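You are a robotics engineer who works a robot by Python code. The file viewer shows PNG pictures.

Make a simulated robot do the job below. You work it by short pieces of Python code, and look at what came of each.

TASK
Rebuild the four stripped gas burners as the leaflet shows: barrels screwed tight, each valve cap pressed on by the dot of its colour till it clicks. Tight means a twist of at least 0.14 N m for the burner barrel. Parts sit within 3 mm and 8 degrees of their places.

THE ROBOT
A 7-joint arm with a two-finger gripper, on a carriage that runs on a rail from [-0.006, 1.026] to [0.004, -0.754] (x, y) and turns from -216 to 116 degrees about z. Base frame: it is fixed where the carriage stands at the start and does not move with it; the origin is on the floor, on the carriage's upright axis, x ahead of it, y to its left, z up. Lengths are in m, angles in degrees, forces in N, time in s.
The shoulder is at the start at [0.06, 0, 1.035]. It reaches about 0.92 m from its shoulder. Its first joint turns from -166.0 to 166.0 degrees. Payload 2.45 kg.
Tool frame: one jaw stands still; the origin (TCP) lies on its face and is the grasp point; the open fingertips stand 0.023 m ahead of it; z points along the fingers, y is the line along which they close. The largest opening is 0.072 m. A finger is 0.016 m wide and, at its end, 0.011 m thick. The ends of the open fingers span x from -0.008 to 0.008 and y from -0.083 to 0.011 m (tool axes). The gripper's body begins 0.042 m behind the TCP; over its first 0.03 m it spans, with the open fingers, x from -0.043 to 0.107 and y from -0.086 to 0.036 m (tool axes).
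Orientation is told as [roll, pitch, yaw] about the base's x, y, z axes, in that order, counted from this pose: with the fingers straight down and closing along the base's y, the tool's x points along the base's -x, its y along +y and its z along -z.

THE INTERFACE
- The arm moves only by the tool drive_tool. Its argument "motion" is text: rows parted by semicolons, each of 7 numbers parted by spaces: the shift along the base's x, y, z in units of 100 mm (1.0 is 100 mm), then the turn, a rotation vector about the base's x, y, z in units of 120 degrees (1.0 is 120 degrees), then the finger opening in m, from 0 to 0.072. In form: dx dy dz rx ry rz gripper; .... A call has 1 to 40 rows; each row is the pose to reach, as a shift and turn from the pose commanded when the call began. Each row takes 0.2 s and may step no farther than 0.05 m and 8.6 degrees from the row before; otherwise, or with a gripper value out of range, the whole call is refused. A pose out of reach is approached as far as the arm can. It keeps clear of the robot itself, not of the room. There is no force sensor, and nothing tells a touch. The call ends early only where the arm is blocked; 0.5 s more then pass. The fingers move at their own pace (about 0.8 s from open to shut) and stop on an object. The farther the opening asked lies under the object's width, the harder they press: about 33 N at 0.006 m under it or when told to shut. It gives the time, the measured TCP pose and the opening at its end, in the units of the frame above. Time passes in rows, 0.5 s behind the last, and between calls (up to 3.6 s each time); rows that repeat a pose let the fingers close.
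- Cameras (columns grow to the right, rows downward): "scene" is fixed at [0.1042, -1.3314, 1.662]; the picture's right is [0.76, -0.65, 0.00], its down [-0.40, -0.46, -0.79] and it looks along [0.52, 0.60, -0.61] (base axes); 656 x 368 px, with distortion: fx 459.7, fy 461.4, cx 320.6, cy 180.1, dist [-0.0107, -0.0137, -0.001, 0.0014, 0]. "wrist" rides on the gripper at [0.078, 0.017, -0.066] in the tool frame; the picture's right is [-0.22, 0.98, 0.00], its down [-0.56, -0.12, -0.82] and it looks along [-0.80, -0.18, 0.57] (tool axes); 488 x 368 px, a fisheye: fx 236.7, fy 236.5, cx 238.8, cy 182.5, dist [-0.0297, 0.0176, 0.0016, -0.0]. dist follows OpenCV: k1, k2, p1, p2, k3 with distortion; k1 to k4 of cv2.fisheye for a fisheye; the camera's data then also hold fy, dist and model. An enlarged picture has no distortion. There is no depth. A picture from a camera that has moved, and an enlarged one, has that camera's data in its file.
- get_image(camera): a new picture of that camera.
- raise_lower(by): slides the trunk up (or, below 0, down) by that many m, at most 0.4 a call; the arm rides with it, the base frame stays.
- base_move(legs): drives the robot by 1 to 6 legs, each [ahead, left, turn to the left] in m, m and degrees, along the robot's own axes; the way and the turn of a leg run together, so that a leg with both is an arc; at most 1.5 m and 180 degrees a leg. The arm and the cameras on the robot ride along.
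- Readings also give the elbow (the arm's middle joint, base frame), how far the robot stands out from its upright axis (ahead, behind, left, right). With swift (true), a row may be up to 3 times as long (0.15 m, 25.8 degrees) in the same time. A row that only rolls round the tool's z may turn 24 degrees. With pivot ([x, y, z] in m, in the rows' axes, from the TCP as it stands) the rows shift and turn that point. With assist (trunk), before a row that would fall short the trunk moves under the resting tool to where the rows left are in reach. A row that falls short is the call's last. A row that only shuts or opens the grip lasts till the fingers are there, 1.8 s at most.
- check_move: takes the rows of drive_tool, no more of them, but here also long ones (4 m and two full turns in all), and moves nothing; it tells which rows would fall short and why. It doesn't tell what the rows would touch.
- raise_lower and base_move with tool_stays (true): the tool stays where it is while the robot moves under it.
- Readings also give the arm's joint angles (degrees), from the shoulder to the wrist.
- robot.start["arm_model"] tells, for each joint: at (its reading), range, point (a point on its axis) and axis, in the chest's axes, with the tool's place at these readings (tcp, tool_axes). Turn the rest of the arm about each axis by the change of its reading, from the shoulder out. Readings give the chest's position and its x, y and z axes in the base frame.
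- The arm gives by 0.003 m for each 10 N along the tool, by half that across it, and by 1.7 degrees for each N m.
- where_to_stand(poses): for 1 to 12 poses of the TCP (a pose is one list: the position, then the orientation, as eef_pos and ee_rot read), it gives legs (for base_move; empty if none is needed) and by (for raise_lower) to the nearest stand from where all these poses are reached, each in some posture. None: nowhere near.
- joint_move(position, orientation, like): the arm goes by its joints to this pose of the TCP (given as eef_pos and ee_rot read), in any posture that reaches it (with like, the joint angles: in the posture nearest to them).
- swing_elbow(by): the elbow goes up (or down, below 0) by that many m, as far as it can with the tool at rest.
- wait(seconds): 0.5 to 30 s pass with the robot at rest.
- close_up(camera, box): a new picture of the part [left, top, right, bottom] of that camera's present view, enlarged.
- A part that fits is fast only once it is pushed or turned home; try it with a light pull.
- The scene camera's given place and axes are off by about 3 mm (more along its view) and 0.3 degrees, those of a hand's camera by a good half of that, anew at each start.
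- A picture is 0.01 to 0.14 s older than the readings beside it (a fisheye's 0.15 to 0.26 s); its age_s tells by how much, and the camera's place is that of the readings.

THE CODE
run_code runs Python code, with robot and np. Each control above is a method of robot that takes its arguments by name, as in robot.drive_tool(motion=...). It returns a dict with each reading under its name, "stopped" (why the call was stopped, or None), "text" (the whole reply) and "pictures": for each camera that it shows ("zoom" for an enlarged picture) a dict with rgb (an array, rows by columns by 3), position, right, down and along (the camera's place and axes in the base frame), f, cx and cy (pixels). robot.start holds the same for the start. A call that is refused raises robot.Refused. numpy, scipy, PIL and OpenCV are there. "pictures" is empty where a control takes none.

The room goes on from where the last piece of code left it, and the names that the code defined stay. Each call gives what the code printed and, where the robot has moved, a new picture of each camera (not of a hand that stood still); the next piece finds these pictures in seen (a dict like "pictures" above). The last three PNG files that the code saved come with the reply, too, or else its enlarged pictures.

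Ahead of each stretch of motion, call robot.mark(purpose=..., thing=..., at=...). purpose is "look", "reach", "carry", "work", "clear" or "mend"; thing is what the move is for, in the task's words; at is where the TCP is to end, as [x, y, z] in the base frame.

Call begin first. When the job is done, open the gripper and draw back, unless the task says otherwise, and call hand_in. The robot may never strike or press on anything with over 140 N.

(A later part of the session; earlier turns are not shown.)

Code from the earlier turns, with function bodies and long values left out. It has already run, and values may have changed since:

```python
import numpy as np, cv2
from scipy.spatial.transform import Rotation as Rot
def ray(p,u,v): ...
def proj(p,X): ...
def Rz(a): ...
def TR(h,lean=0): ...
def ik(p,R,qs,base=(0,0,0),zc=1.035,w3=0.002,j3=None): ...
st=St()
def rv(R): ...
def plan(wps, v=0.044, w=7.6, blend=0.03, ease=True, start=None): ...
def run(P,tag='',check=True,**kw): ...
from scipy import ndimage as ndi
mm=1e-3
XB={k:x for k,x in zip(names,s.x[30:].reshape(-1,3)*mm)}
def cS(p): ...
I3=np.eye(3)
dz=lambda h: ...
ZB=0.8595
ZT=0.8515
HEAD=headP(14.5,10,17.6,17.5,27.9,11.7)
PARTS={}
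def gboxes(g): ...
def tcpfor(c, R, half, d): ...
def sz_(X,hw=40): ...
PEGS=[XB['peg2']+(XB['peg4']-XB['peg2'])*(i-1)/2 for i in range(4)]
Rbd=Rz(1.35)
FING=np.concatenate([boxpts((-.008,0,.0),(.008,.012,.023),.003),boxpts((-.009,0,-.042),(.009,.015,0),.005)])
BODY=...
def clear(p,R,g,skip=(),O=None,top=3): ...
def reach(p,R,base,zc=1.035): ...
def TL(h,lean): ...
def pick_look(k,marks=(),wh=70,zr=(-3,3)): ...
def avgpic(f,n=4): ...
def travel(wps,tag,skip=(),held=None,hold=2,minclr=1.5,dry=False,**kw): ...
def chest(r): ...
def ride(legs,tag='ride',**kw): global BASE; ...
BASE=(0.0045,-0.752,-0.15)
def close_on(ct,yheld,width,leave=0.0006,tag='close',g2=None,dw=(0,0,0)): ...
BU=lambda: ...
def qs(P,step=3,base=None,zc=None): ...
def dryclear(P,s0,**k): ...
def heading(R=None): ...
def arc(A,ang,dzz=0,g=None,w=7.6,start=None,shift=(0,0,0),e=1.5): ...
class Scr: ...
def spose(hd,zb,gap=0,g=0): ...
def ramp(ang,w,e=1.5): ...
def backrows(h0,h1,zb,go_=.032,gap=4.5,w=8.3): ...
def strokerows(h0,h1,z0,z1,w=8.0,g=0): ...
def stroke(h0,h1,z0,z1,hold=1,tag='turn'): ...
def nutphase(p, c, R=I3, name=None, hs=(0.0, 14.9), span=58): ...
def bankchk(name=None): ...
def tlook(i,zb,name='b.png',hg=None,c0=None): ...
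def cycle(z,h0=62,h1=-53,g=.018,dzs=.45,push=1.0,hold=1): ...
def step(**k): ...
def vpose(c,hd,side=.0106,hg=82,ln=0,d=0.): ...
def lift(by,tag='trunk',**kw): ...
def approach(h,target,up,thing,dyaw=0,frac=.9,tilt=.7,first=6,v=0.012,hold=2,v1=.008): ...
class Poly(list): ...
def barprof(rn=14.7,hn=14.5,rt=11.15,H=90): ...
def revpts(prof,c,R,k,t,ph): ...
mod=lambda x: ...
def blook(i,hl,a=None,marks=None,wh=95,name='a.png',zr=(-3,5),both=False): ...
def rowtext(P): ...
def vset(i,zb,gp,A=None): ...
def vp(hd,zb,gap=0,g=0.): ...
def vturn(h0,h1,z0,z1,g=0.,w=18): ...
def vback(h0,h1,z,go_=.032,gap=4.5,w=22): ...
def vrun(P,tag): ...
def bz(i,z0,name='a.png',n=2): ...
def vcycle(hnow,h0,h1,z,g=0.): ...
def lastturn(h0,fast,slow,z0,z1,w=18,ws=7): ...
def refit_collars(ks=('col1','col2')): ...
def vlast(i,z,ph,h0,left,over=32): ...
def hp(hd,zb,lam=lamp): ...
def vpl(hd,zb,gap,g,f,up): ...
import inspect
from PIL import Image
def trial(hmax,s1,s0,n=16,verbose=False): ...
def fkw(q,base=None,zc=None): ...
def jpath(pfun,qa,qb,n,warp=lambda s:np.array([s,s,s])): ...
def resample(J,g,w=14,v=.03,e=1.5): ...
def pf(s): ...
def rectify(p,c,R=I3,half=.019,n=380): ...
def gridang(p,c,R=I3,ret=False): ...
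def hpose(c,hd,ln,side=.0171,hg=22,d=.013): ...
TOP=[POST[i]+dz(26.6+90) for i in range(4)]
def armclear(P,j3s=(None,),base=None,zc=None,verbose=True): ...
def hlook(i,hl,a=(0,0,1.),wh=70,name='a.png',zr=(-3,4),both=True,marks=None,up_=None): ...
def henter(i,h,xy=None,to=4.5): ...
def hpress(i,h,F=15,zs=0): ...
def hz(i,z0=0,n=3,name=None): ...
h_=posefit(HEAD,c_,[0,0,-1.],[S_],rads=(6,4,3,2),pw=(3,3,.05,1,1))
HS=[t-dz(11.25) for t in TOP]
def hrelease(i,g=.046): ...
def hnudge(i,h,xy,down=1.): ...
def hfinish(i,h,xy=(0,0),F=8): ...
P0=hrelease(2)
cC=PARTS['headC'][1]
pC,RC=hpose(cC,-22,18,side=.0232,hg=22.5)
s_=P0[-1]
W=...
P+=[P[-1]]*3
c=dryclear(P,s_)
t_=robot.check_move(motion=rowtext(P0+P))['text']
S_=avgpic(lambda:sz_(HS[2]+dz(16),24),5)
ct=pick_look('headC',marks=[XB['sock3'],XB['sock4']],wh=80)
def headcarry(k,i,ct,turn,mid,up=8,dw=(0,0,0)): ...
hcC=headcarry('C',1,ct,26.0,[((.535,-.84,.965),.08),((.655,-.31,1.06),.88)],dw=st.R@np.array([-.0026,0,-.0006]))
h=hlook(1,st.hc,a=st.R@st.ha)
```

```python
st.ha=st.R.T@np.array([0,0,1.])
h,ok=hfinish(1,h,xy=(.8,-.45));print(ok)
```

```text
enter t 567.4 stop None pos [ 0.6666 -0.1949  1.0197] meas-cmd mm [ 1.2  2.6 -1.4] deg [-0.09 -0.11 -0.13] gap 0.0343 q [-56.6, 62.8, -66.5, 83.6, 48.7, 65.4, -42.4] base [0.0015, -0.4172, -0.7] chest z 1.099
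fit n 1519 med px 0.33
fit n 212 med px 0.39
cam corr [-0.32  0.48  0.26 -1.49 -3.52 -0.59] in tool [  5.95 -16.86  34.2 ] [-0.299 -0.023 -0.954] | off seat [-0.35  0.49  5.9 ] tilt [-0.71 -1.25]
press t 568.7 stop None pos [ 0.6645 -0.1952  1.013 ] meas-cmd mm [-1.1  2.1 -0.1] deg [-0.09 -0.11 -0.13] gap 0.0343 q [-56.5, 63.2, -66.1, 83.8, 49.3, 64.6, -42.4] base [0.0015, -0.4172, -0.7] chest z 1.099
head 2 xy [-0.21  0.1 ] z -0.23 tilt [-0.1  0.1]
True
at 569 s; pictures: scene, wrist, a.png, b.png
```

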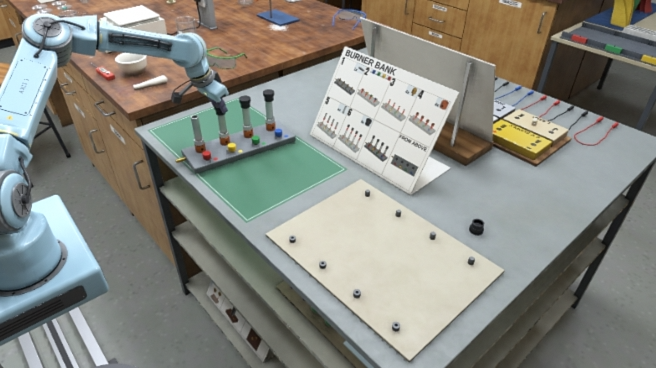

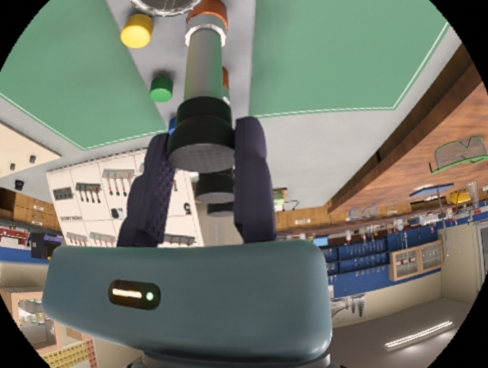

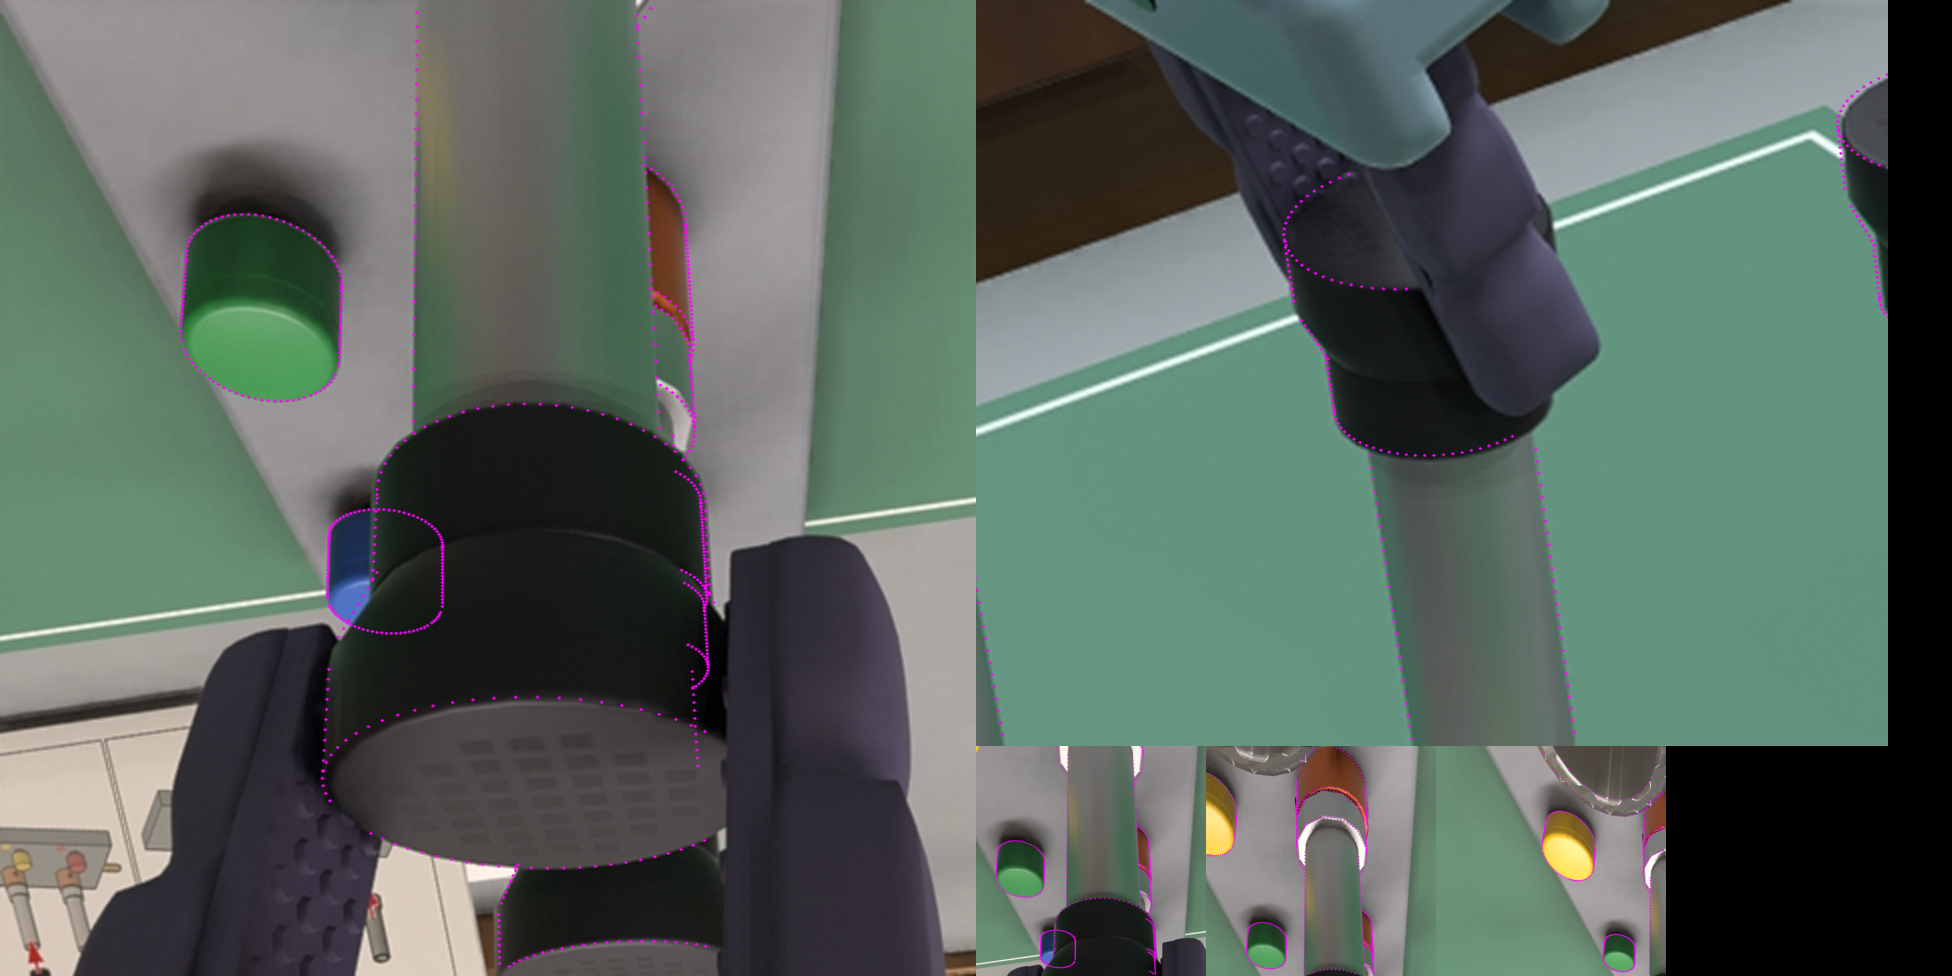

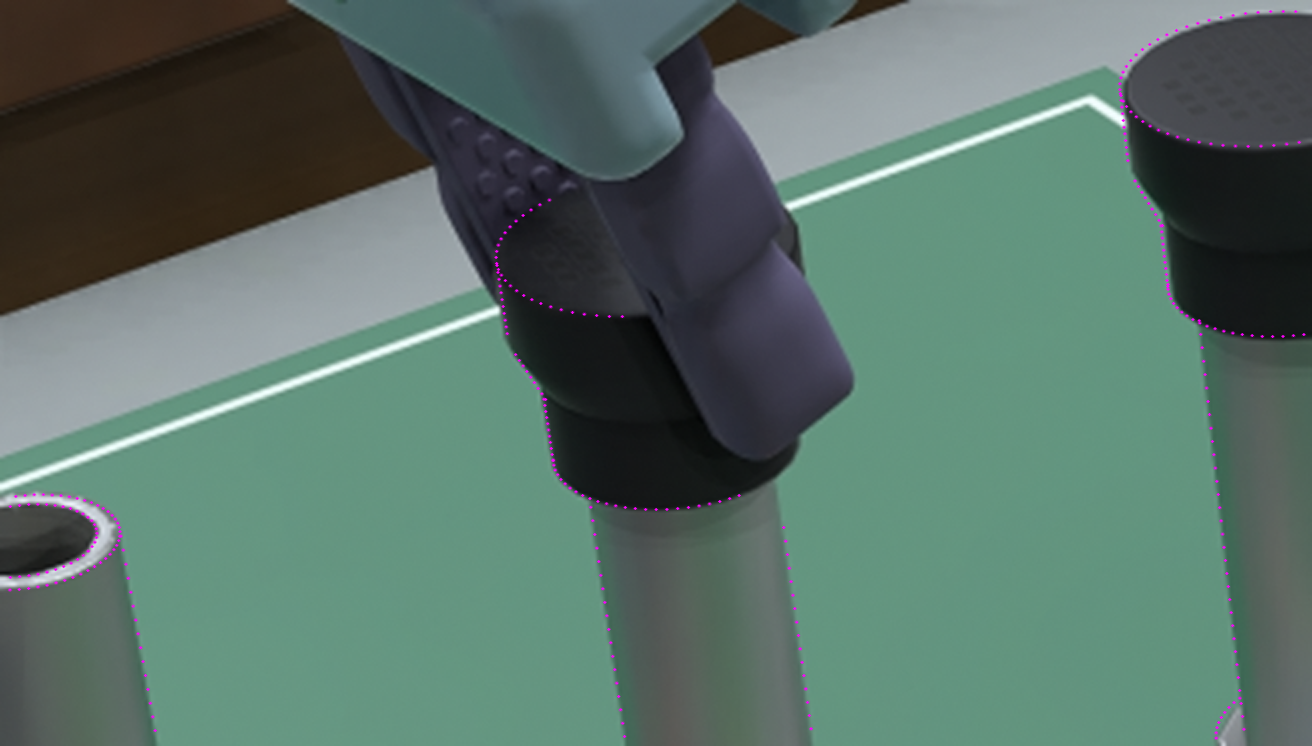

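```python
print(BODY.min(0),BODY.max(0),len(BODY),FING.min(0),FING.max(0));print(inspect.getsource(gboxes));print([p.round(4) for p in PEGS]);print(Rbd.round(3))
for z_ in np.unique(BODY[:,2].round(3)): m_=np.abs(BODY[:,2]-z_)<6e-4;print(z_,BODY[m_].min(0)[:2].round(3),BODY[m_].max(0)[:2].round(3))
def gview(name,zc=-.09,hw=52):
    p0_=st.p+st.d[:3]*mm;S_=avgpic(lambda:sz_(p0_+st.R@np.array([0,-.02,zc]),hw),3);im=cv2.resize(S_['rgb'],None,fx=2.5,fy=2.5,interpolation=cv2.INTER_CUBIC)
    for z_ in np.arange(-.18,.021,.02):
        for x_ in(-.06,-.04,0,.04):
            u_,v_=proj(S_,p0_+st.R@np.array([x_,-.025,z_]))*2.5+.75;cv2.circle(im,(int(u_),int(v_)),3,(255,0,0) if x_ else (255,255,0),-1)
    Image.fromarray(im).save(name);return S_
SG1=gview('a.png',hw=80);PG1=(st.p.copy(),st.R.copy())
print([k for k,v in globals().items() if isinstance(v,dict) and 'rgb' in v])
```

```text
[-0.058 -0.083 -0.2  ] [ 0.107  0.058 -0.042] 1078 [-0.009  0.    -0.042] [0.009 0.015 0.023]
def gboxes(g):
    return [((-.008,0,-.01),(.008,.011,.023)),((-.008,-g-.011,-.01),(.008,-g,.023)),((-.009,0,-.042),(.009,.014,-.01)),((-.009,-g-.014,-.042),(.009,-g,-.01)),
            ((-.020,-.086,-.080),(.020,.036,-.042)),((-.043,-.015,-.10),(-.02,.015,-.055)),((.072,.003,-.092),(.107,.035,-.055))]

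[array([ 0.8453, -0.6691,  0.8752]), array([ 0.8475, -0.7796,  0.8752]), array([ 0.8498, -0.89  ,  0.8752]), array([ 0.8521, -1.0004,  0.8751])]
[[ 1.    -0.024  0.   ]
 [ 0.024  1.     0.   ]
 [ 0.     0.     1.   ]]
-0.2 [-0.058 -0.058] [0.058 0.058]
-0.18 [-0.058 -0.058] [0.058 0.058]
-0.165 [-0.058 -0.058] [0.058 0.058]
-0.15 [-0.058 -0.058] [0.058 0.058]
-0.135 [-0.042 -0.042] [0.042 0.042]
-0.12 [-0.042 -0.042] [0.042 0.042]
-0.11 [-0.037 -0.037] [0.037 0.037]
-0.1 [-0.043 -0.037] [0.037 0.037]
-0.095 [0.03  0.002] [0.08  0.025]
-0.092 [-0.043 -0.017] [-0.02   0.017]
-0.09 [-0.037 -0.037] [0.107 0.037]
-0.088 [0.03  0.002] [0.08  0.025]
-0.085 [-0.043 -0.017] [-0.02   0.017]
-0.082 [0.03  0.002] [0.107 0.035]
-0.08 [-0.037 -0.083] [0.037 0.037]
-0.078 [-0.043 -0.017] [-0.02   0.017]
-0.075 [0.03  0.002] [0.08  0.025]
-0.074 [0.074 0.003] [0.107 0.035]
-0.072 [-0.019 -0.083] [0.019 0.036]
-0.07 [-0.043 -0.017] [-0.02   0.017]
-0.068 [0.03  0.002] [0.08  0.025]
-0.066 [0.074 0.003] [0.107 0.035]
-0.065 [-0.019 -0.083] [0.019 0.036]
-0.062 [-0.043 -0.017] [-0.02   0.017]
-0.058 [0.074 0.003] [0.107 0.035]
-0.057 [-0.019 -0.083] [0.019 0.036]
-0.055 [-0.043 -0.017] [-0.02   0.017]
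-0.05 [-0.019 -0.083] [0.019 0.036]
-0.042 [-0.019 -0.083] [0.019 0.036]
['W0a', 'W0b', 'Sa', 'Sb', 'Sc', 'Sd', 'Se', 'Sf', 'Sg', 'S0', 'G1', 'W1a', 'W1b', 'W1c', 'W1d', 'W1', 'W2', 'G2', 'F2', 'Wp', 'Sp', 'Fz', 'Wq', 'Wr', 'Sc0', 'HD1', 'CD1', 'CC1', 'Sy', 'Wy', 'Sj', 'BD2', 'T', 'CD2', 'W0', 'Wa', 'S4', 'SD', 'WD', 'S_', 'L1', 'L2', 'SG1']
at 569 s; pictures: a.png
```

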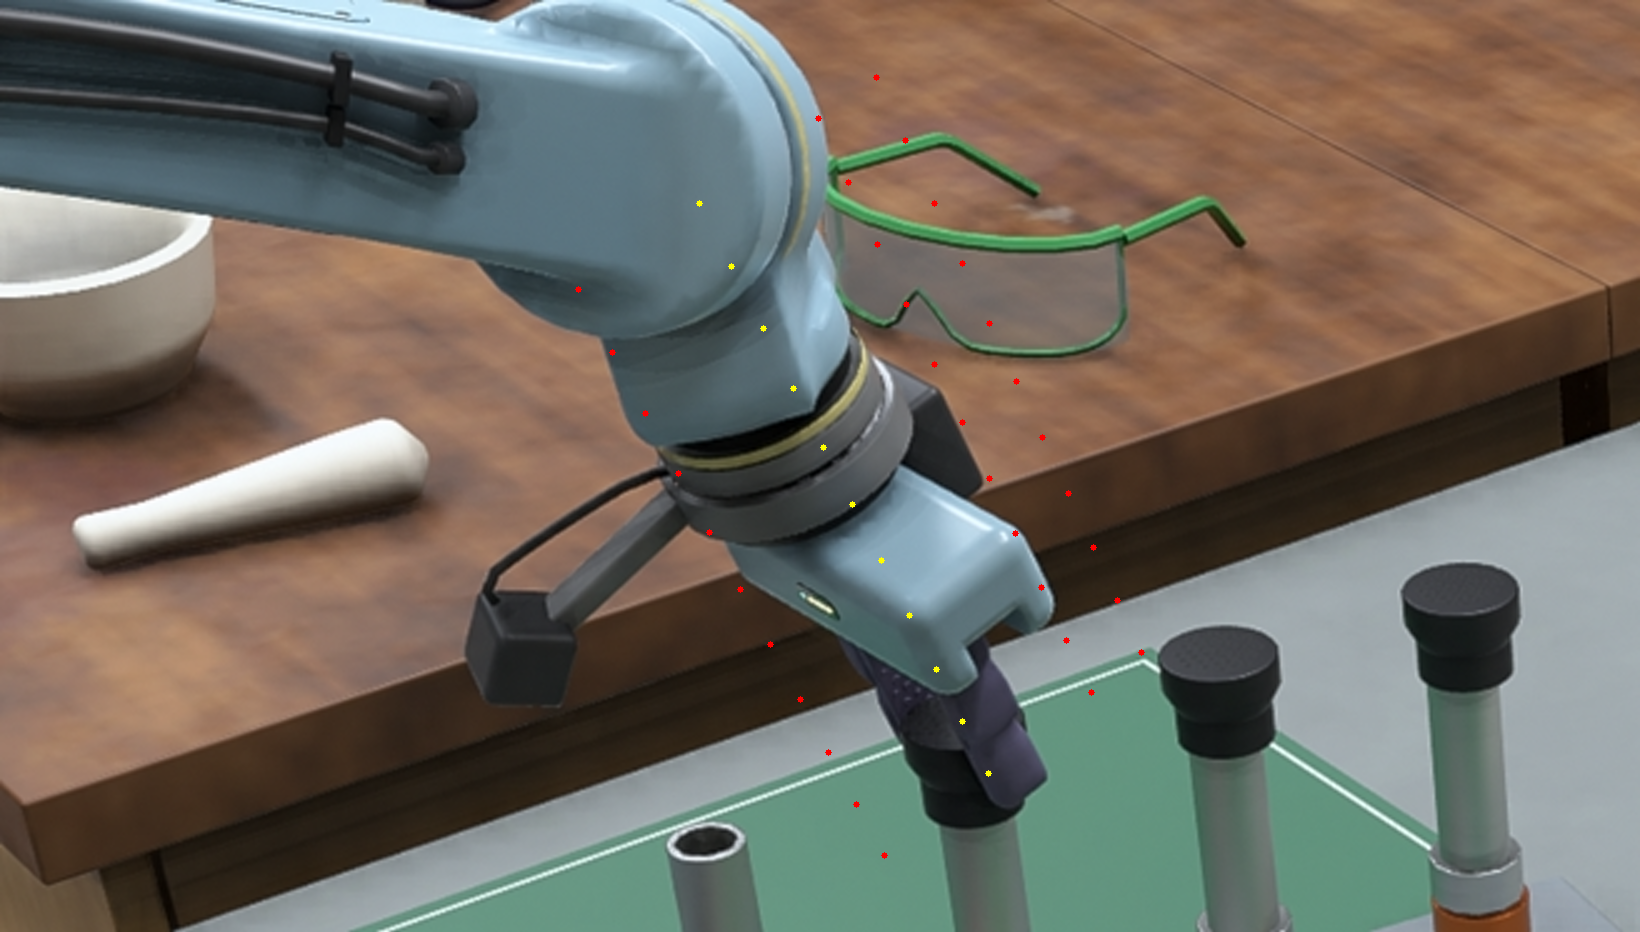

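```python
def rpy(R): return Rot.from_matrix(R@np.diag([-1.,1,-1]).T).as_euler('xyz',degrees=True)
print(rpy(st.R),st.last['ee_rot'])
cD_=np.array([.9623,-.9419,ZT])
def dpose(a,hd=-14,hg=29,d=.019,side=.0141,c=None):
    c=cD_ if c is None else c;R=TR(hd,90-a);return tcpfor(c+dz(hg),R,side,d),R
for a_ in(14,17,19,20,21,22,24,26):
    p_,R_=dpose(a_);r_=robot.where_to_stand(poses=[list(map(float,np.r_[p_,rpy(R_)]))]);wc=p_-R_[:,2]*.1816
    print(a_,p_.round(4),'wrist',wc.round(3),reach(p_,R_,(.004,-.754,-11),wc[2]),r_['text'].replace('\n',' | '))
```

```text
[  0. -18.   4.] [-0.1, -18.1, 3.9]
14 [ 0.941  -0.9511  0.8851] wrist [ 0.77  -0.908  0.929] 0.7215 legs: None | by: None
17 [ 0.9413 -0.9512  0.8861] wrist [ 0.773 -0.909  0.939] 0.7243 legs: None | by: None
19 [ 0.9415 -0.9512  0.8867] wrist [ 0.775 -0.91   0.946] 0.7264 legs: None | by: None
20 [ 0.9416 -0.9513  0.887 ] wrist [ 0.776 -0.91   0.949] 0.7276 legs: None | by: None
21 [ 0.9417 -0.9513  0.8873] wrist [ 0.777 -0.91   0.952] 0.7288 legs: None | by: None
22 [ 0.9418 -0.9513  0.8876] wrist [ 0.778 -0.911  0.956] 0.7301 legs: None | by: None
24 [ 0.942  -0.9514  0.8882] wrist [ 0.781 -0.911  0.962] 0.7328 legs: None | by: None
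26 [ 0.9423 -0.9514  0.8888] wrist [ 0.784 -0.912  0.968] 0.7358 legs: None | by: None
at 569 s; pictures: scene, wrist
```

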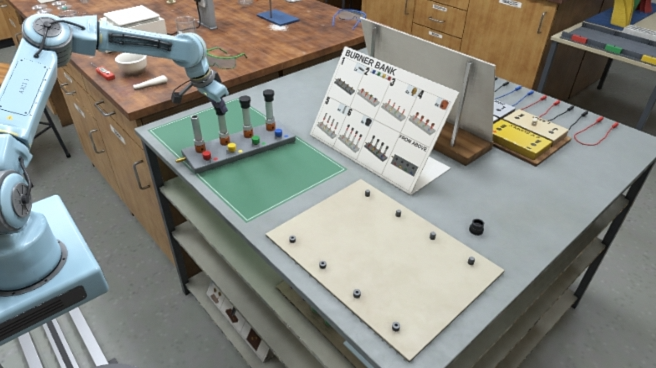

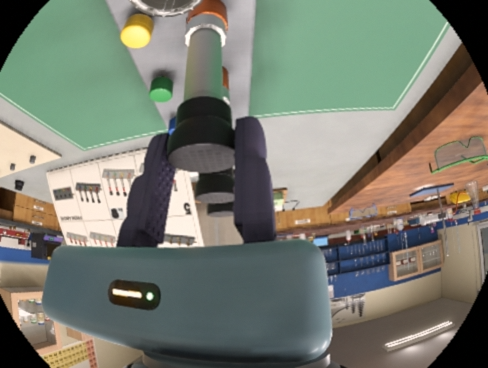

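```python
cp_,cR_=chest(st.last);sh_=np.array([BASE[0]+.06*np.cos(np.radians(BASE[2])),BASE[1]+.06*np.sin(np.radians(BASE[2])),st.last['chest position'][2]]);print(sh_,cp_)
for a_,hd_ in((19,-3),):
  for dist in(.715,.722,.725,.727,.729,.731,.733,.736):
    R_=TR(hd_,90-a_);p_=sh_+np.array([dist,0,0])+R_[:,2]*.1816
    Pq=plan([(np.array([.70,-.42,1.10]),TL(0,50),0),(np.array([.80,-.42,1.08]),TL(hd_,90-a_),0)],v=.2,w=40,ease=False)
    Pq+=[(np.array([.80,-.42,1.08]),TL(hd_,90-a_)@Rz(t),0) for t in(60,120,180)]+[(p_-np.array([.03,0,0]),R_,0),(p_,R_,0)]
    try: t_=robot.check_move(motion=rowtext(Pq))['text']
    except Exception as e: t_=str(e)
    q_,e=ik(p_,R_,np.array([0,85,0,15,0,30,90.]),base=BASE,zc=sh_[2])
    print(dist,len(Pq),t_.replace('\n',' | ')[:400],q_.round(),round(e,1))
    r_=robot.where_to_stand(poses=[list(map(float,np.r_[p_,rpy(R_)]))]);print('    wts',r_['text'].replace('\n',' | '))
```

```text
[ 0.06279183 -0.42098996  1.099     ] [ 0.0019 -0.4191  1.099 ]
0.715 7 every row is in reach [ -1.  73.   0.  38.  51.  -4. 132.] 0.0
    wts legs: None | by: None
0.722 7 every row is in reach [ -1.  75.   0.  33. 104.  -3.  79.] 0.0
    wts legs: None | by: None
0.725 7 every row is in reach [ -1.  77.   0.  30. 129.  -4.  54.] 0.0
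    wts legs: None | by: None
0.727 7 every row is in reach [ -1.  78.  -0.  28. 141.  -5.  42.] 0.0
    wts legs: None | by: None
0.729 7 every row is in reach [ -1.  79.   0.  26. 151.  -6.  33.] 0.0
    wts legs: None | by: None
0.731 7 every row is in reach [ -1.  80.   0.  23. 158.  -8.  27.] 0.0
    wts legs: None | by: None
0.733 7 every row is in reach [ -1.  82.   0.  18. 164. -11.  22.] 0.0
    wts legs: None | by: None
0.736 7 would fall short: row 7 (row 7: the arm is stretched; short by 0.004 m and 0.0 degrees; no clear posture reaches the last pose from here; with assist the robot looks for a place from which the rows are in reach) [  1.  85.  22.  12. 139. -16.  28.] 1.9
    wts legs: None | by: None
at 569 s; pictures: scene, wrist
```

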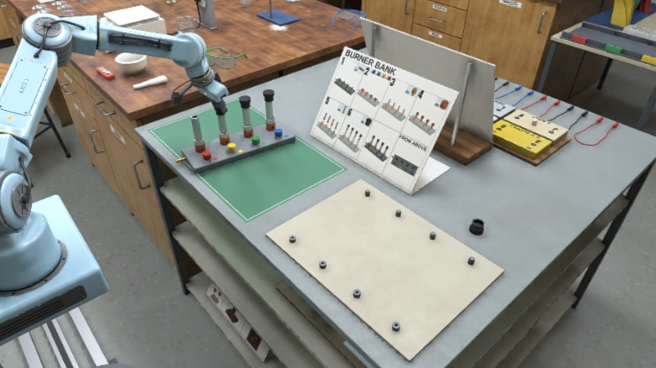

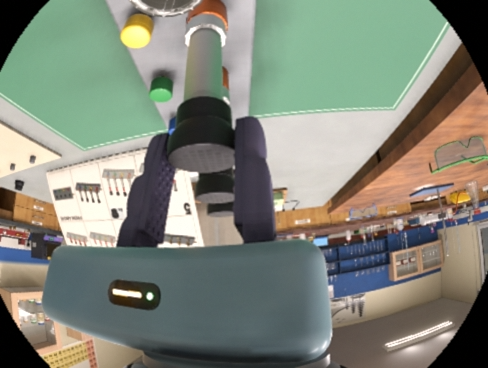

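```python
S0c=robot.get_image(camera='scene')['pictures']['scene']
def allik(p,R,base,zc,j3s=(-50,0,50),n=10):
    rs=np.random.RandomState(0)
    for j3_ in j3s:
        sol=[]
        for _ in range(n):
            s=np.r_[-np.degrees(np.arctan2(p[1]-base[1],p[0])),50,j3_,100,rs.uniform(-160,160,3)];q,e=ik(p,R,s,base=base,zc=zc,j3=j3_,w3=.5)
            if e<.5 and abs(q[2]-j3_)<3 and not any(np.abs(q-x).max()<5 for x in sol): sol.append(q)
        print('  j3',j3_,[list(x.round().astype(int)) for x in sol].__repr__().replace('np.int64','').replace('(','').replace(')',''))
Bn=(.001,-.25,0);cR0=np.array([.535,-.55,ZT])
for a_ in(19.5,0):
    print('regrip a',a_);allik(*dpose(a_,hd=-25,c=cR0),Bn,.945)
for hd_ in(-45,0,45):
    R_=TL(hd_,90);p_=tcpfor(HS[0]+dz(2),R_,.014,.014);print('place',hd_,clear(p_,R_,.029,skip=('bar1',),top=4));allik(p_,R_,Bn,.945)
Sm=sz_(np.array([.56,-.53,ZT]),60);im=cv2.resize(Sm['rgb'],None,fx=2,fy=2,interpolation=cv2.INTER_CUBIC)
for x_ in np.arange(.505,.63,.03):
    for y_ in np.arange(-.63,-.42,.04):
        u_,v_=proj(Sm,[x_,y_,ZT])*2+.5;cv2.circle(im,(int(u_),int(v_)),3,(255,0,0),-1);cv2.putText(im,'%.0f,%.0f'%(x_*1000,y_*1000),(int(u_)+4,int(v_)),0,.4,(0,0,255),1)
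Image.fromarray(im).save('a.png')
Sm=sz_(np.array([.90,-.93,ZT]),50);im=cv2.resize(Sm['rgb'],None,fx=2,fy=2,interpolation=cv2.INTER_CUBIC)
for x_ in(.87,.88,.89):
    for y_ in np.arange(-1.0,-.86,.02):
        u_,v_=proj(Sm,[x_,y_,ZB])*2+.5;cv2.circle(im,(int(u_),int(v_)),2,(255,0,0),-1)
Image.fromarray(im).save('b.png')
```

```text
regrip a 19.5
  j3 -50 [[0, 48, -50, 131, 133, 82, 16]]
  j3 0 [[38, 35, 0, 131, 4, -68, -158], [38, 35, 0, 131, 147, 68, -15]]
  j3 50 [[77, 48, 50, 131, 18, -63, 160], [76, 47, 50, 131, 164, 63, -54]]
regrip a 0
  j3 -50 [[-1, 61, -50, 133, 138, 116, 3]]
  j3 0 [[39, 45, 0, 133, 20, -107, -146], [39, 45, 0, 133, 133, 107, -33]]
  j3 50 [[78, 61, 50, 133, 10, -91, 167], [78, 61, 50, 133, 136, 91, -67]]
place -45 [(25.0, 'B:table'), (25.4, 'B:bank'), (48.1, 'F:bar2'), (51.2, 'B:nipple')]
  j3 -50 [[-62, 47, -50, 118, -113, 59, 145], [-62, 47, -50, 117, 99, -59, -3]]
  j3 0 [[-26, 35, 0, 117, -137, 98, 124], [-26, 35, 0, 117, 103, -98, 4]]
  j3 50 [[10, 47, 50, 117, 114, -142, 17]]
place 0 [(6.4, 'B:nipple'), (25.0, 'B:table'), (31.7, 'B:bank'), (59.2, 'B:col1')]
  j3 -50 [[-50, 38, -50, 138, 31, -84, 51]]
  j3 0 [[-10, 28, 0, 138, 37, -90, 24], [-10, 28, 0, 138, 164, 90, 151]]
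  j3 50 [[29, 38, 50, 138, 42, -97, -1], [29, 38, 50, 138, 163, 97, 120]]
place 45 [(14.8, 'B:bank'), (24.2, 'B:nipple'), (25.0, 'B:table'), (40.6, 'F:bar2')]
  j3 -50 [[-26, 42, -50, 128, -3, -130, 82], [-26, 42, -50, 128, 83, 130, 168]]
  j3 0 [[12, 31, 0, 128, -30, -94, 46], [12, 31, 0, 128, 93, 94, 169]]
  j3 50 [[50, 42, 50, 128, -43, -62, 18], [50, 42, 50, 128, 103, 62, 164]]
at 569 s; pictures: a.png, b.png
```

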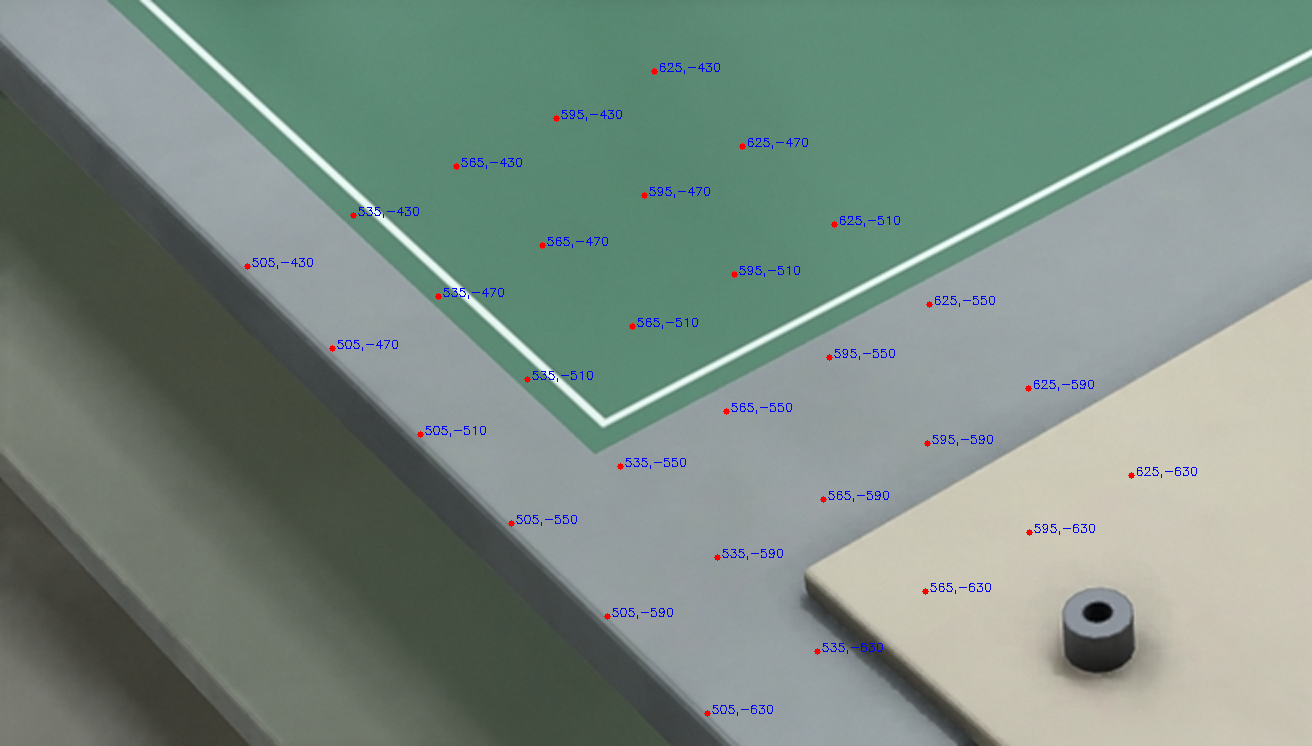

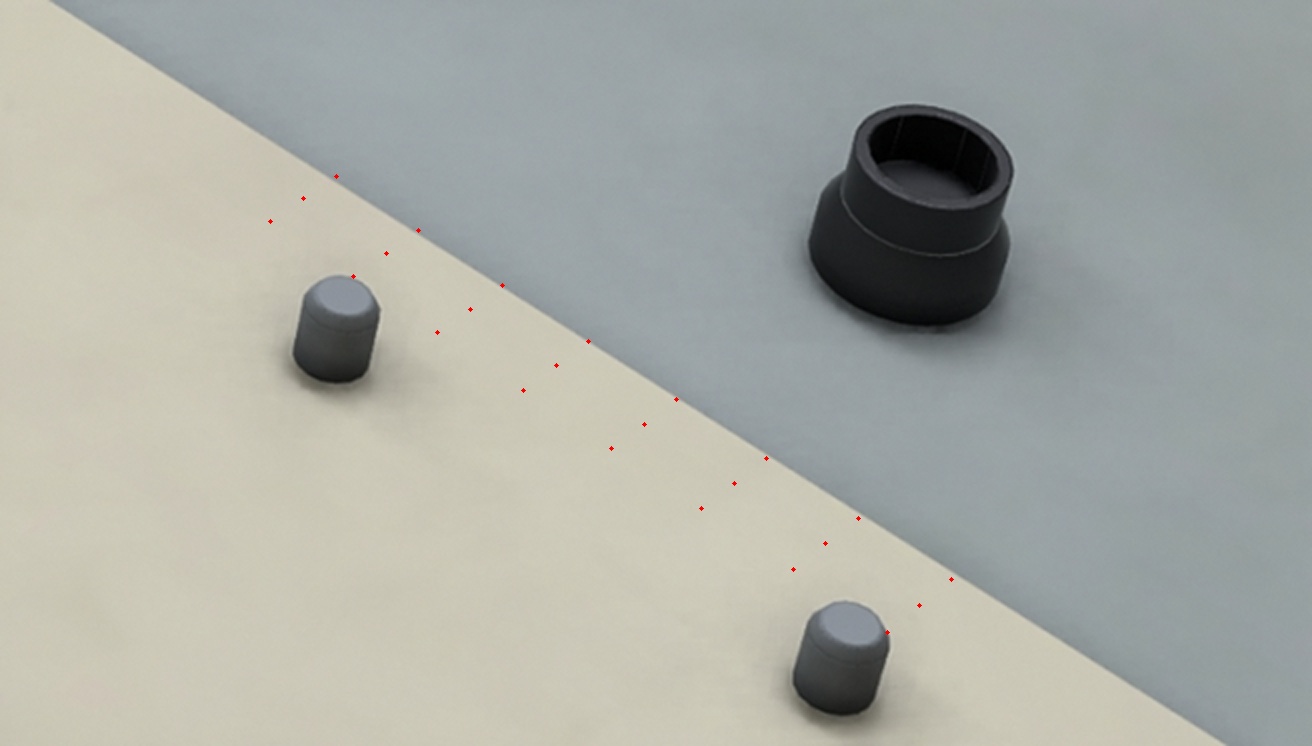

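```python
P0=hrelease(1)
s_=P0[-1];pD_,RD_=dpose(19.5,side=.0195)
pre_=np.array([.875,-.60,1.085])
p1_=s_[0]-s_[1][:,2]*.03+dz(12)
def Rs(s): return TL(4-18*s,18+52.5*s)@Rz(180*s)
bz_=np.array([p1_,[.655,-.25,1.10],[.76,-.50,1.11],pre_])
pf=lambda s:(1-s)**3*bz_[0]+3*(1-s)**2*s*bz_[1]+3*(1-s)*s*s*bz_[2]+s**3*bz_[3]
E_=s_[1]@Rs(0).T;print(np.degrees(rv(E_)).round(2),np.degrees(rv(Rs(1)@RD_.T)).round(2))
J=[(s_[0]+(p1_-s_[0])*t,s_[1]) for t in(0,.33,.67)]+[(pf(s),Rs(s)) for s in np.linspace(0,1,40)]
P=resample(J,.046,w=12,v=.036,e=2);P=[(p,R,.046-.004*n/(len(P)-1)) for n,(p,R,g) in enumerate(P)]
print(len(P),dryclear(P,s_));print([clear(*x,top=1)[0] for x in P[:7]]);qs(P,3);armclear(P);print(robot.check_move(motion=rowtext(P0+P))['text'])
```

```text
[ 0.  0. -0.] [-0.  0.  0.]
20 [(3.6, 'F:head2', 0), (11.2, 'F:bar2', 0), (48.8, 'B:head2', 0), (53.0, 'F:head3', 0), (58.0, 'F:bar1', 0), (58.8, 'B:bar1', 0)]
[(3.6, 'F:head2'), (18.2, 'F:head2'), (28.8, 'F:head2'), (35.6, 'F:head2'), (42.1, 'F:head2'), (52.1, 'F:head2'), (69.4, 'F:head2')]
0 [ 0.663 -0.193  1.025] [-57.  62. -66.  84.  48.  65. -42.] 0.0 0.5966 0.046
3 [ 0.659 -0.218  1.069] [-58.  55. -66.  89.  47.  58. -21.] 0.0 0.577 0.0454
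6 [ 0.678 -0.28   1.085] [-55.  52. -66.  95.  59.  46.   3.] 0.0 0.5541 0.0447
9 [ 0.712 -0.36   1.095] [-47.  53. -66.  96.  77.  40.  19.] 0.0 0.5485 0.0441
12 [ 0.758 -0.449  1.098] [-37.  57. -66.  92.  96.  40.  35.] 0.0 0.5662 0.0435
15 [ 0.814 -0.533  1.095] [-26.  64. -66.  81. 113.  40.  59.] 0.0 0.6065 0.0428
18 [ 0.87  -0.595  1.086] [-15.  73. -66.  65. 127.  35.  88.] 0.0 0.6573 0.0422
19 [ 0.875 -0.6    1.085] [-14.  73. -66.  64. 128.  34.  90.] 0.0 0.6622 0.042
j3 None axis-to-thing 125 ('head2', 0, array([ 0.296, -0.138,  1.277])) ikerr 0.0
every row is in reach
at 569 s; pictures: scene, wrist
```

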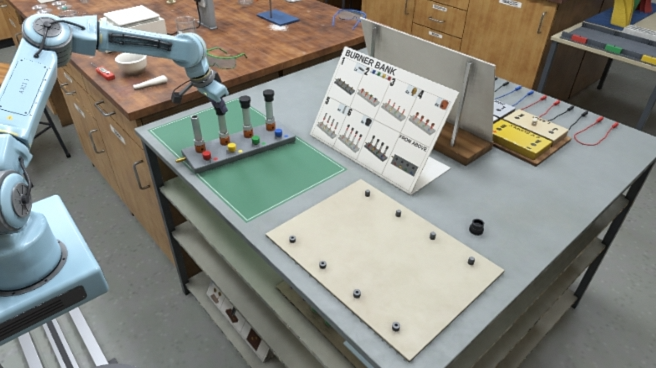

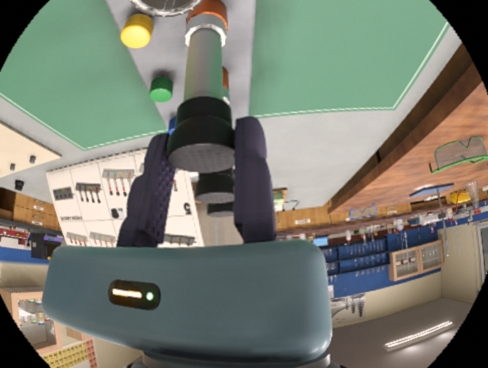

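```python
run(P0,'let go')
robot.mark(purpose='reach',thing='burner head',at=pD_.tolist())
run(P+[P[-1]],'toward headD',swift=True)
hz(1,0);S_=avgpic(lambda:sz_(HS[1]+dz(16),24),5);gridang(S_,HS[1]+dz(27.9));Image.fromarray(S_['rgb']).save('b.png')
st.d=np.zeros(6);SG2=gview('a.png',hw=70);PG2=(st.p.copy(),st.R.copy())
```

```text
let go t 569.8 stop None pos [ 0.6665 -0.1918  1.0143] meas-cmd mm [ 1.5  1.5 -1.6] deg [ 0.08  0.21 -0.17] gap 0.046 q [-56.5, 63.2, -66.0, 83.3, 48.9, 65.2, -41.9] base [0.0016, -0.4172, -0.7] chest z 1.0989
toward headD t 574.4 stop None pos [ 0.8731 -0.5961  1.0834] meas-cmd mm [-1.9  3.9 -1.6] deg [-0.07 -0.29  0.2 ] gap 0.0426 q [-15.9, 75.8, -71.1, 64.3, 128.8, 36.6, 92.9] base [0.0016, -0.4172, -0.7] chest z 1.099
head 2 xy [-0.03 -0.02] z -0.3 tilt [ 0.1 -0.1]
grid 79.5 period 3.9 peak/median 10 off bank -2.4
at 574 s; pictures: scene, wrist, b.png, a.png
```

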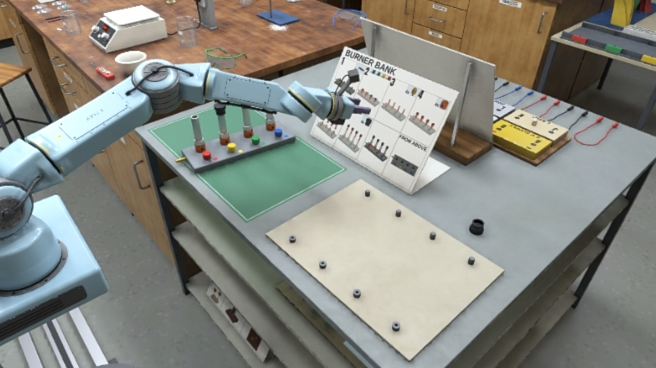

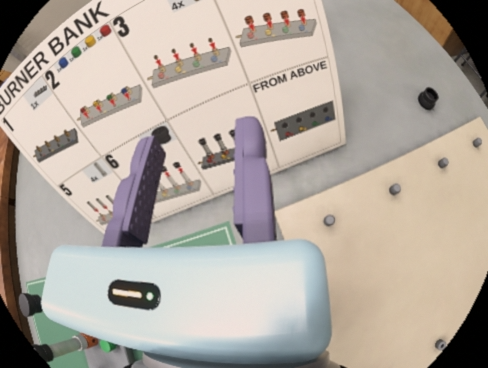

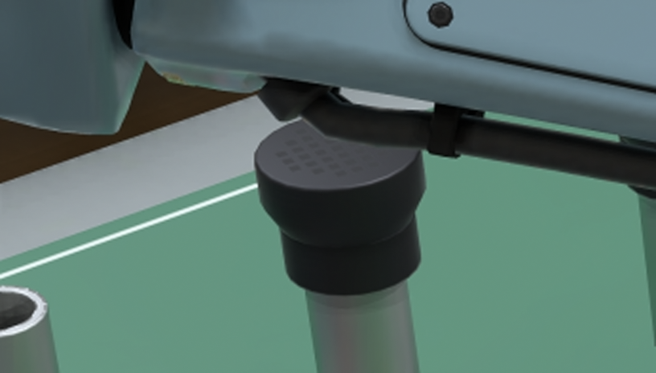

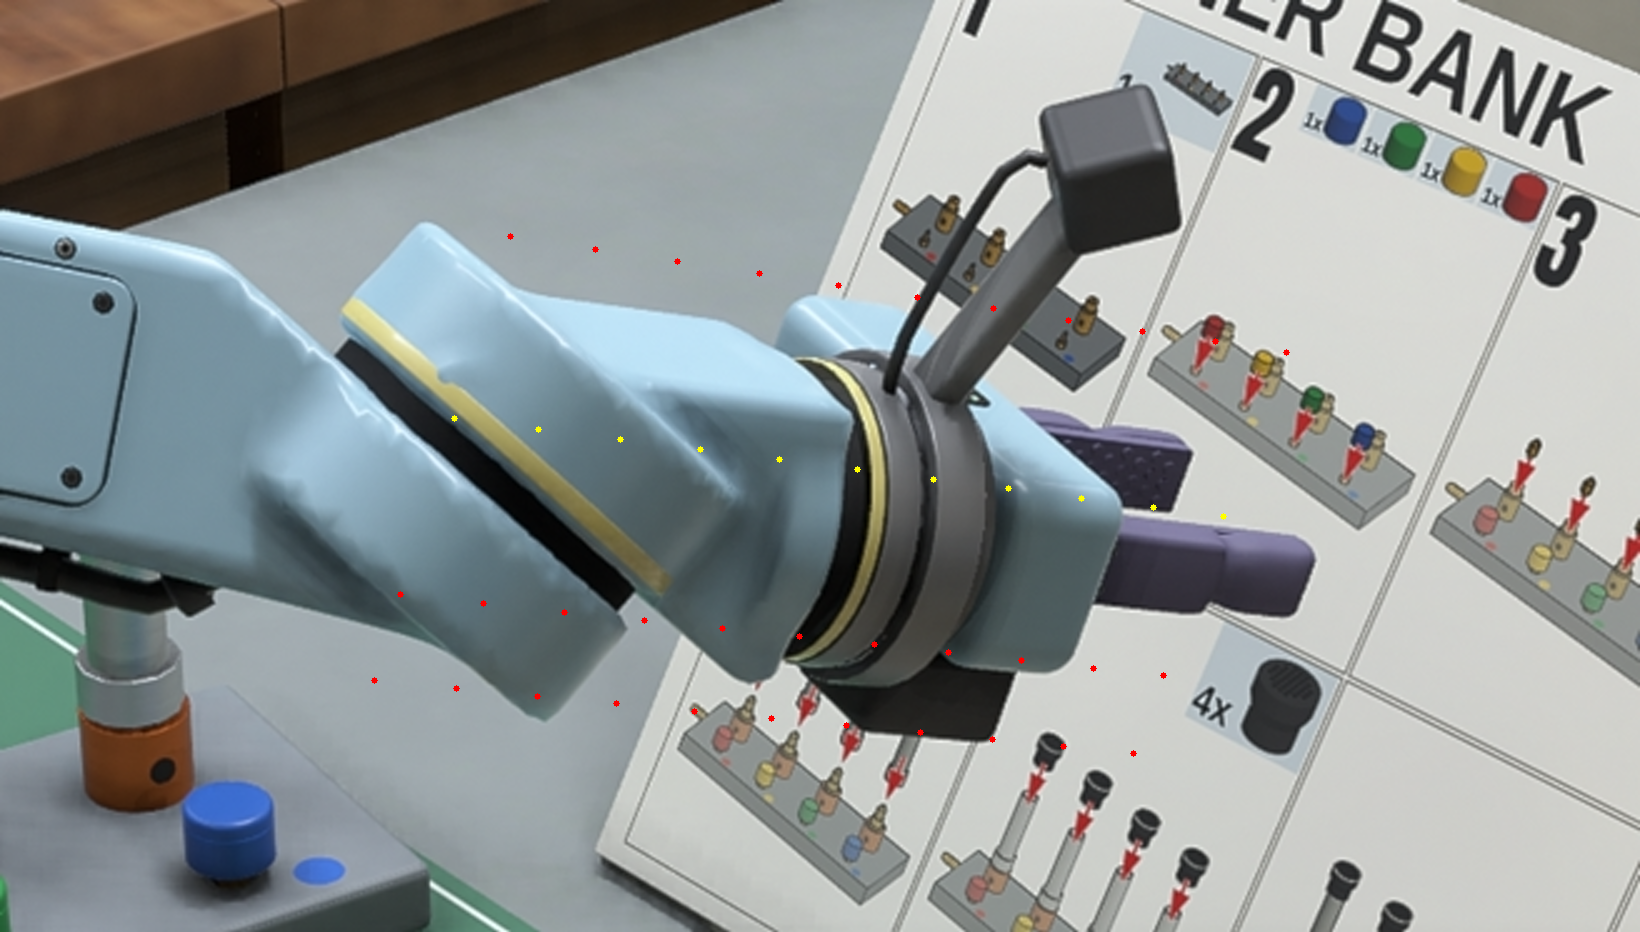

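```python
def corner(S,PG,uv,x=-.043):
    o_,d_=ray(S,(uv[0]-.75)/2.5,(uv[1]-.75)/2.5);o_=PG[1].T@(o_-PG[0]);d_=PG[1].T@d_;return ((o_+d_*(x-o_[0])/d_[0])*1000).round(1)
for x_ in(-.043,-.040):
    print('view1',corner(SG1,PG1,(982,485),x_),corner(SG1,PG1,(938,388),x_),'view2',corner(SG2,PG2,(991,740),x_),corner(SG2,PG2,(868,733),x_))
print('tip view2',corner(SG2,PG2,(1298,614),-.008),corner(SG2,PG2,(1313,545),.008),'palm',corner(SG2,PG2,(1070,672),-.018))
Sx_=avgpic(lambda:sz_(st.p+st.R@np.array([-.02,0,-.04]),32),4);im=np.clip((Sx_['rgb']/200.)**.6*255,0,255).astype('uint8');Image.fromarray(cv2.resize(im,None,fx=2.5,fy=2.5,interpolation=cv2.INTER_CUBIC)).save('a.png')
pr_,c_,R_=PARTS['headD'];S_=avgpic(lambda:sz_(c_+R_[:,2]*.008,14),8);g_=np.asarray(S_['rgb'],float).mean(2)
az=np.radians(np.arange(-50,100,.25));A_,D_=np.meshgrid(az,np.linspace(1,7,25));X_=h_[1]+np.stack([.0118*np.cos(A_),.0118*np.sin(A_),-D_*mm],-1);uv=proj(S_,X_)
pro=np.median(cv2.remap(g_.astype('float32'),uv[...,0].astype('float32'),uv[...,1].astype('float32'),cv2.INTER_CUBIC),0);pk=pro-ndi.median_filter(pro,41)
print([(np.degrees(az[i]).round(1),pk[i].round(1)) for i in range(4,len(pk)-4) if pk[i]==pk[i-4:i+5].max() and pk[i]>2])
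```

```text
view1 [-43.  -10.9 -49.8] [-43.  -12.5 -84.9] view2 [-43.   13.  -49.8] [-43.   15.5 -83.6]
view1 [-40.  -18.1 -54.9] [-40.  -19.7 -89.8] view2 [-40.   19.7 -55. ] [-40.   22.1 -88.5]
tip view2 [-8.   7.6 23.2] [ 8.   6.2 21.1] palm [-18.   29.8 -49.2]
[(np.float64(-30.8), np.float32(8.8)), (np.float64(2.0), np.float32(14.2)), (np.float64(62.0), np.float32(14.1))]
at 574 s; pictures: a.png
```

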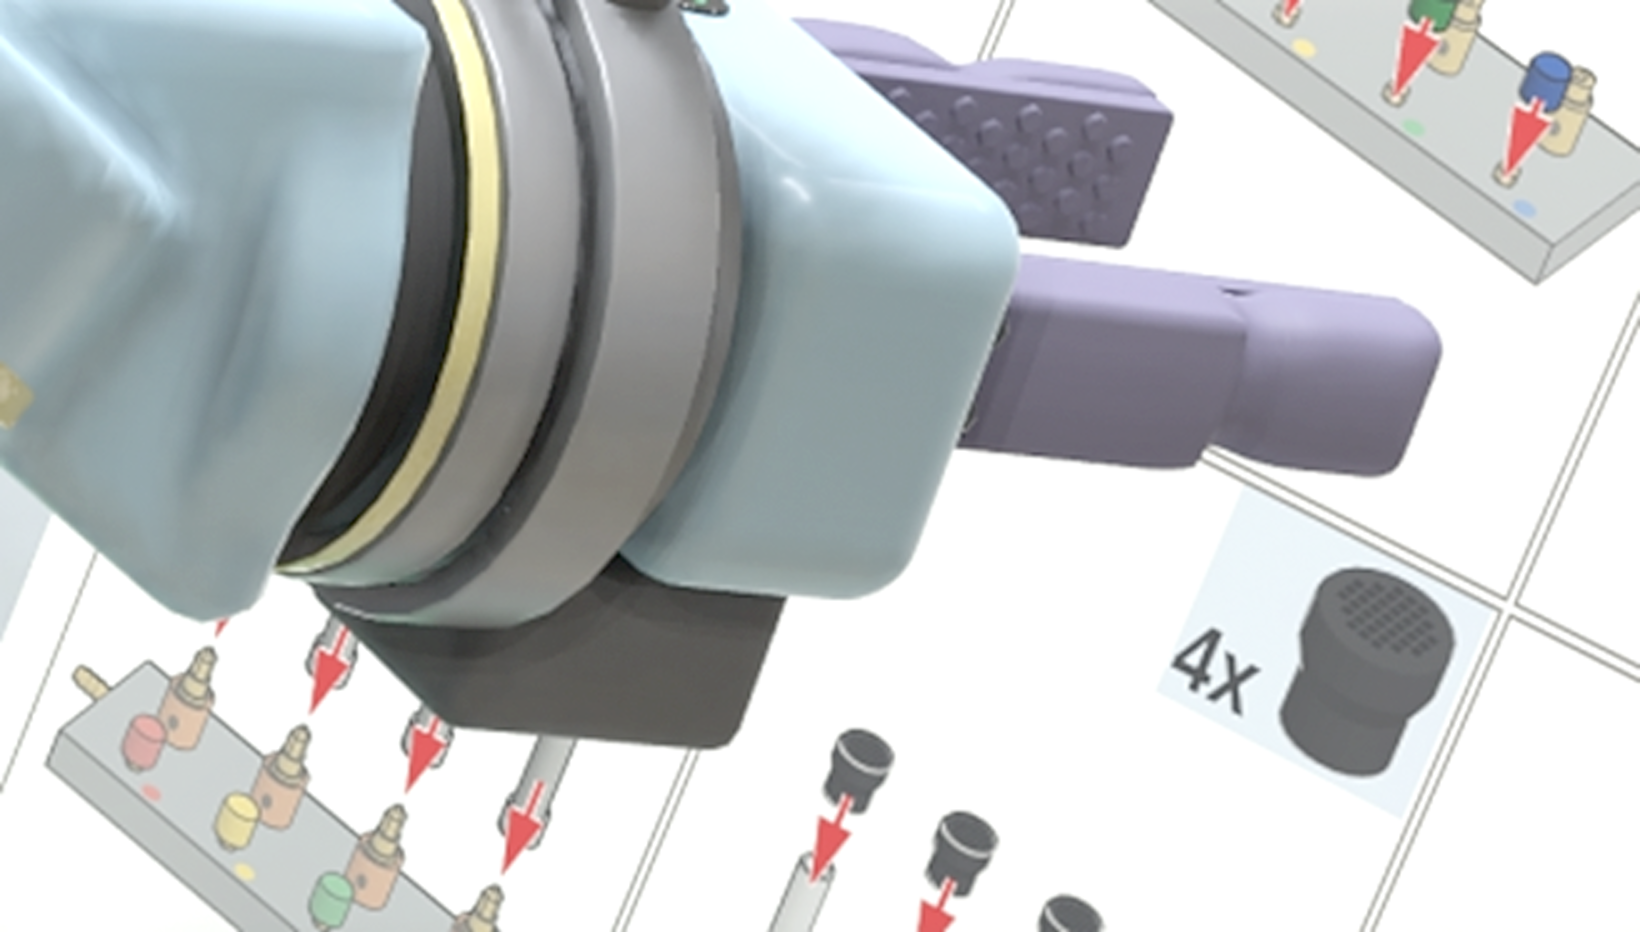

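```python
B2_=BODY.copy();m_=(B2_[:,0]<-.019)&(B2_[:,2]>-.101)&(np.abs(B2_[:,1])<.0175)
BODY=np.concatenate([B2_,np.array([[-.043,y_,z_] for y_ in np.linspace(-.017,.017,5) for z_ in(-.049,-.052)])])
robot.mark(purpose='reach',thing='burner head',at=pD_.tolist())
r=ride([[0,-.342,0]]);print(r['text'])
for zc_ in(.93,.95,.97):
    print(zc_,[reach(*dpose(a_,hg=29.5,side=.019),BASE,zc_) for a_ in(19,20,21)])
```

```text
ride t 577.0 stop None pos [ 0.8759 -0.9243  1.0822] meas-cmd mm [ 0.   2.  -2.8] deg [-0.12 -0.07  0.21] gap 0.0426 q [-15.8, 75.8, -71.1, 64.3, 128.8, 36.6, 92.9] base [0.0052, -0.7539, -0.6] chest z 1.0982
BASE [ 0.0026 -0.7498 -0.636 ] [0.9999, -0.0111, 0.0]
t: 577.0
eef_pos: [0.8759, -0.9243, 1.0822]
ee_rot: [0.3, 70.6, 166.8]
finger_gap: 0.0426
joint angles: [-15.8, 75.8, -71.1, 64.3, 128.8, 36.6, 92.9]
elbow: [0.4559, -0.6841, 1.184]
trunk travel left (down, up): [-0.582, 0.008]
robot x, y, heading: [0.0052, -0.7539, -0.6]
stands out: [0.91, 0.228, 1.989, 0.219]
chest position: [0.0026, -0.7498, 1.0982]
chest axes: [[0.9999, -0.0111, 0.0], [0.0111, 0.9999, 0.0], [0.0, 0.0, 1.0]]
0.93 [0.7299, 0.7312, 0.7325]
0.95 [0.7297, 0.7309, 0.7321]
0.97 [0.7301, 0.7312, 0.7323]
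at 577 s; pictures: scene, wrist
```

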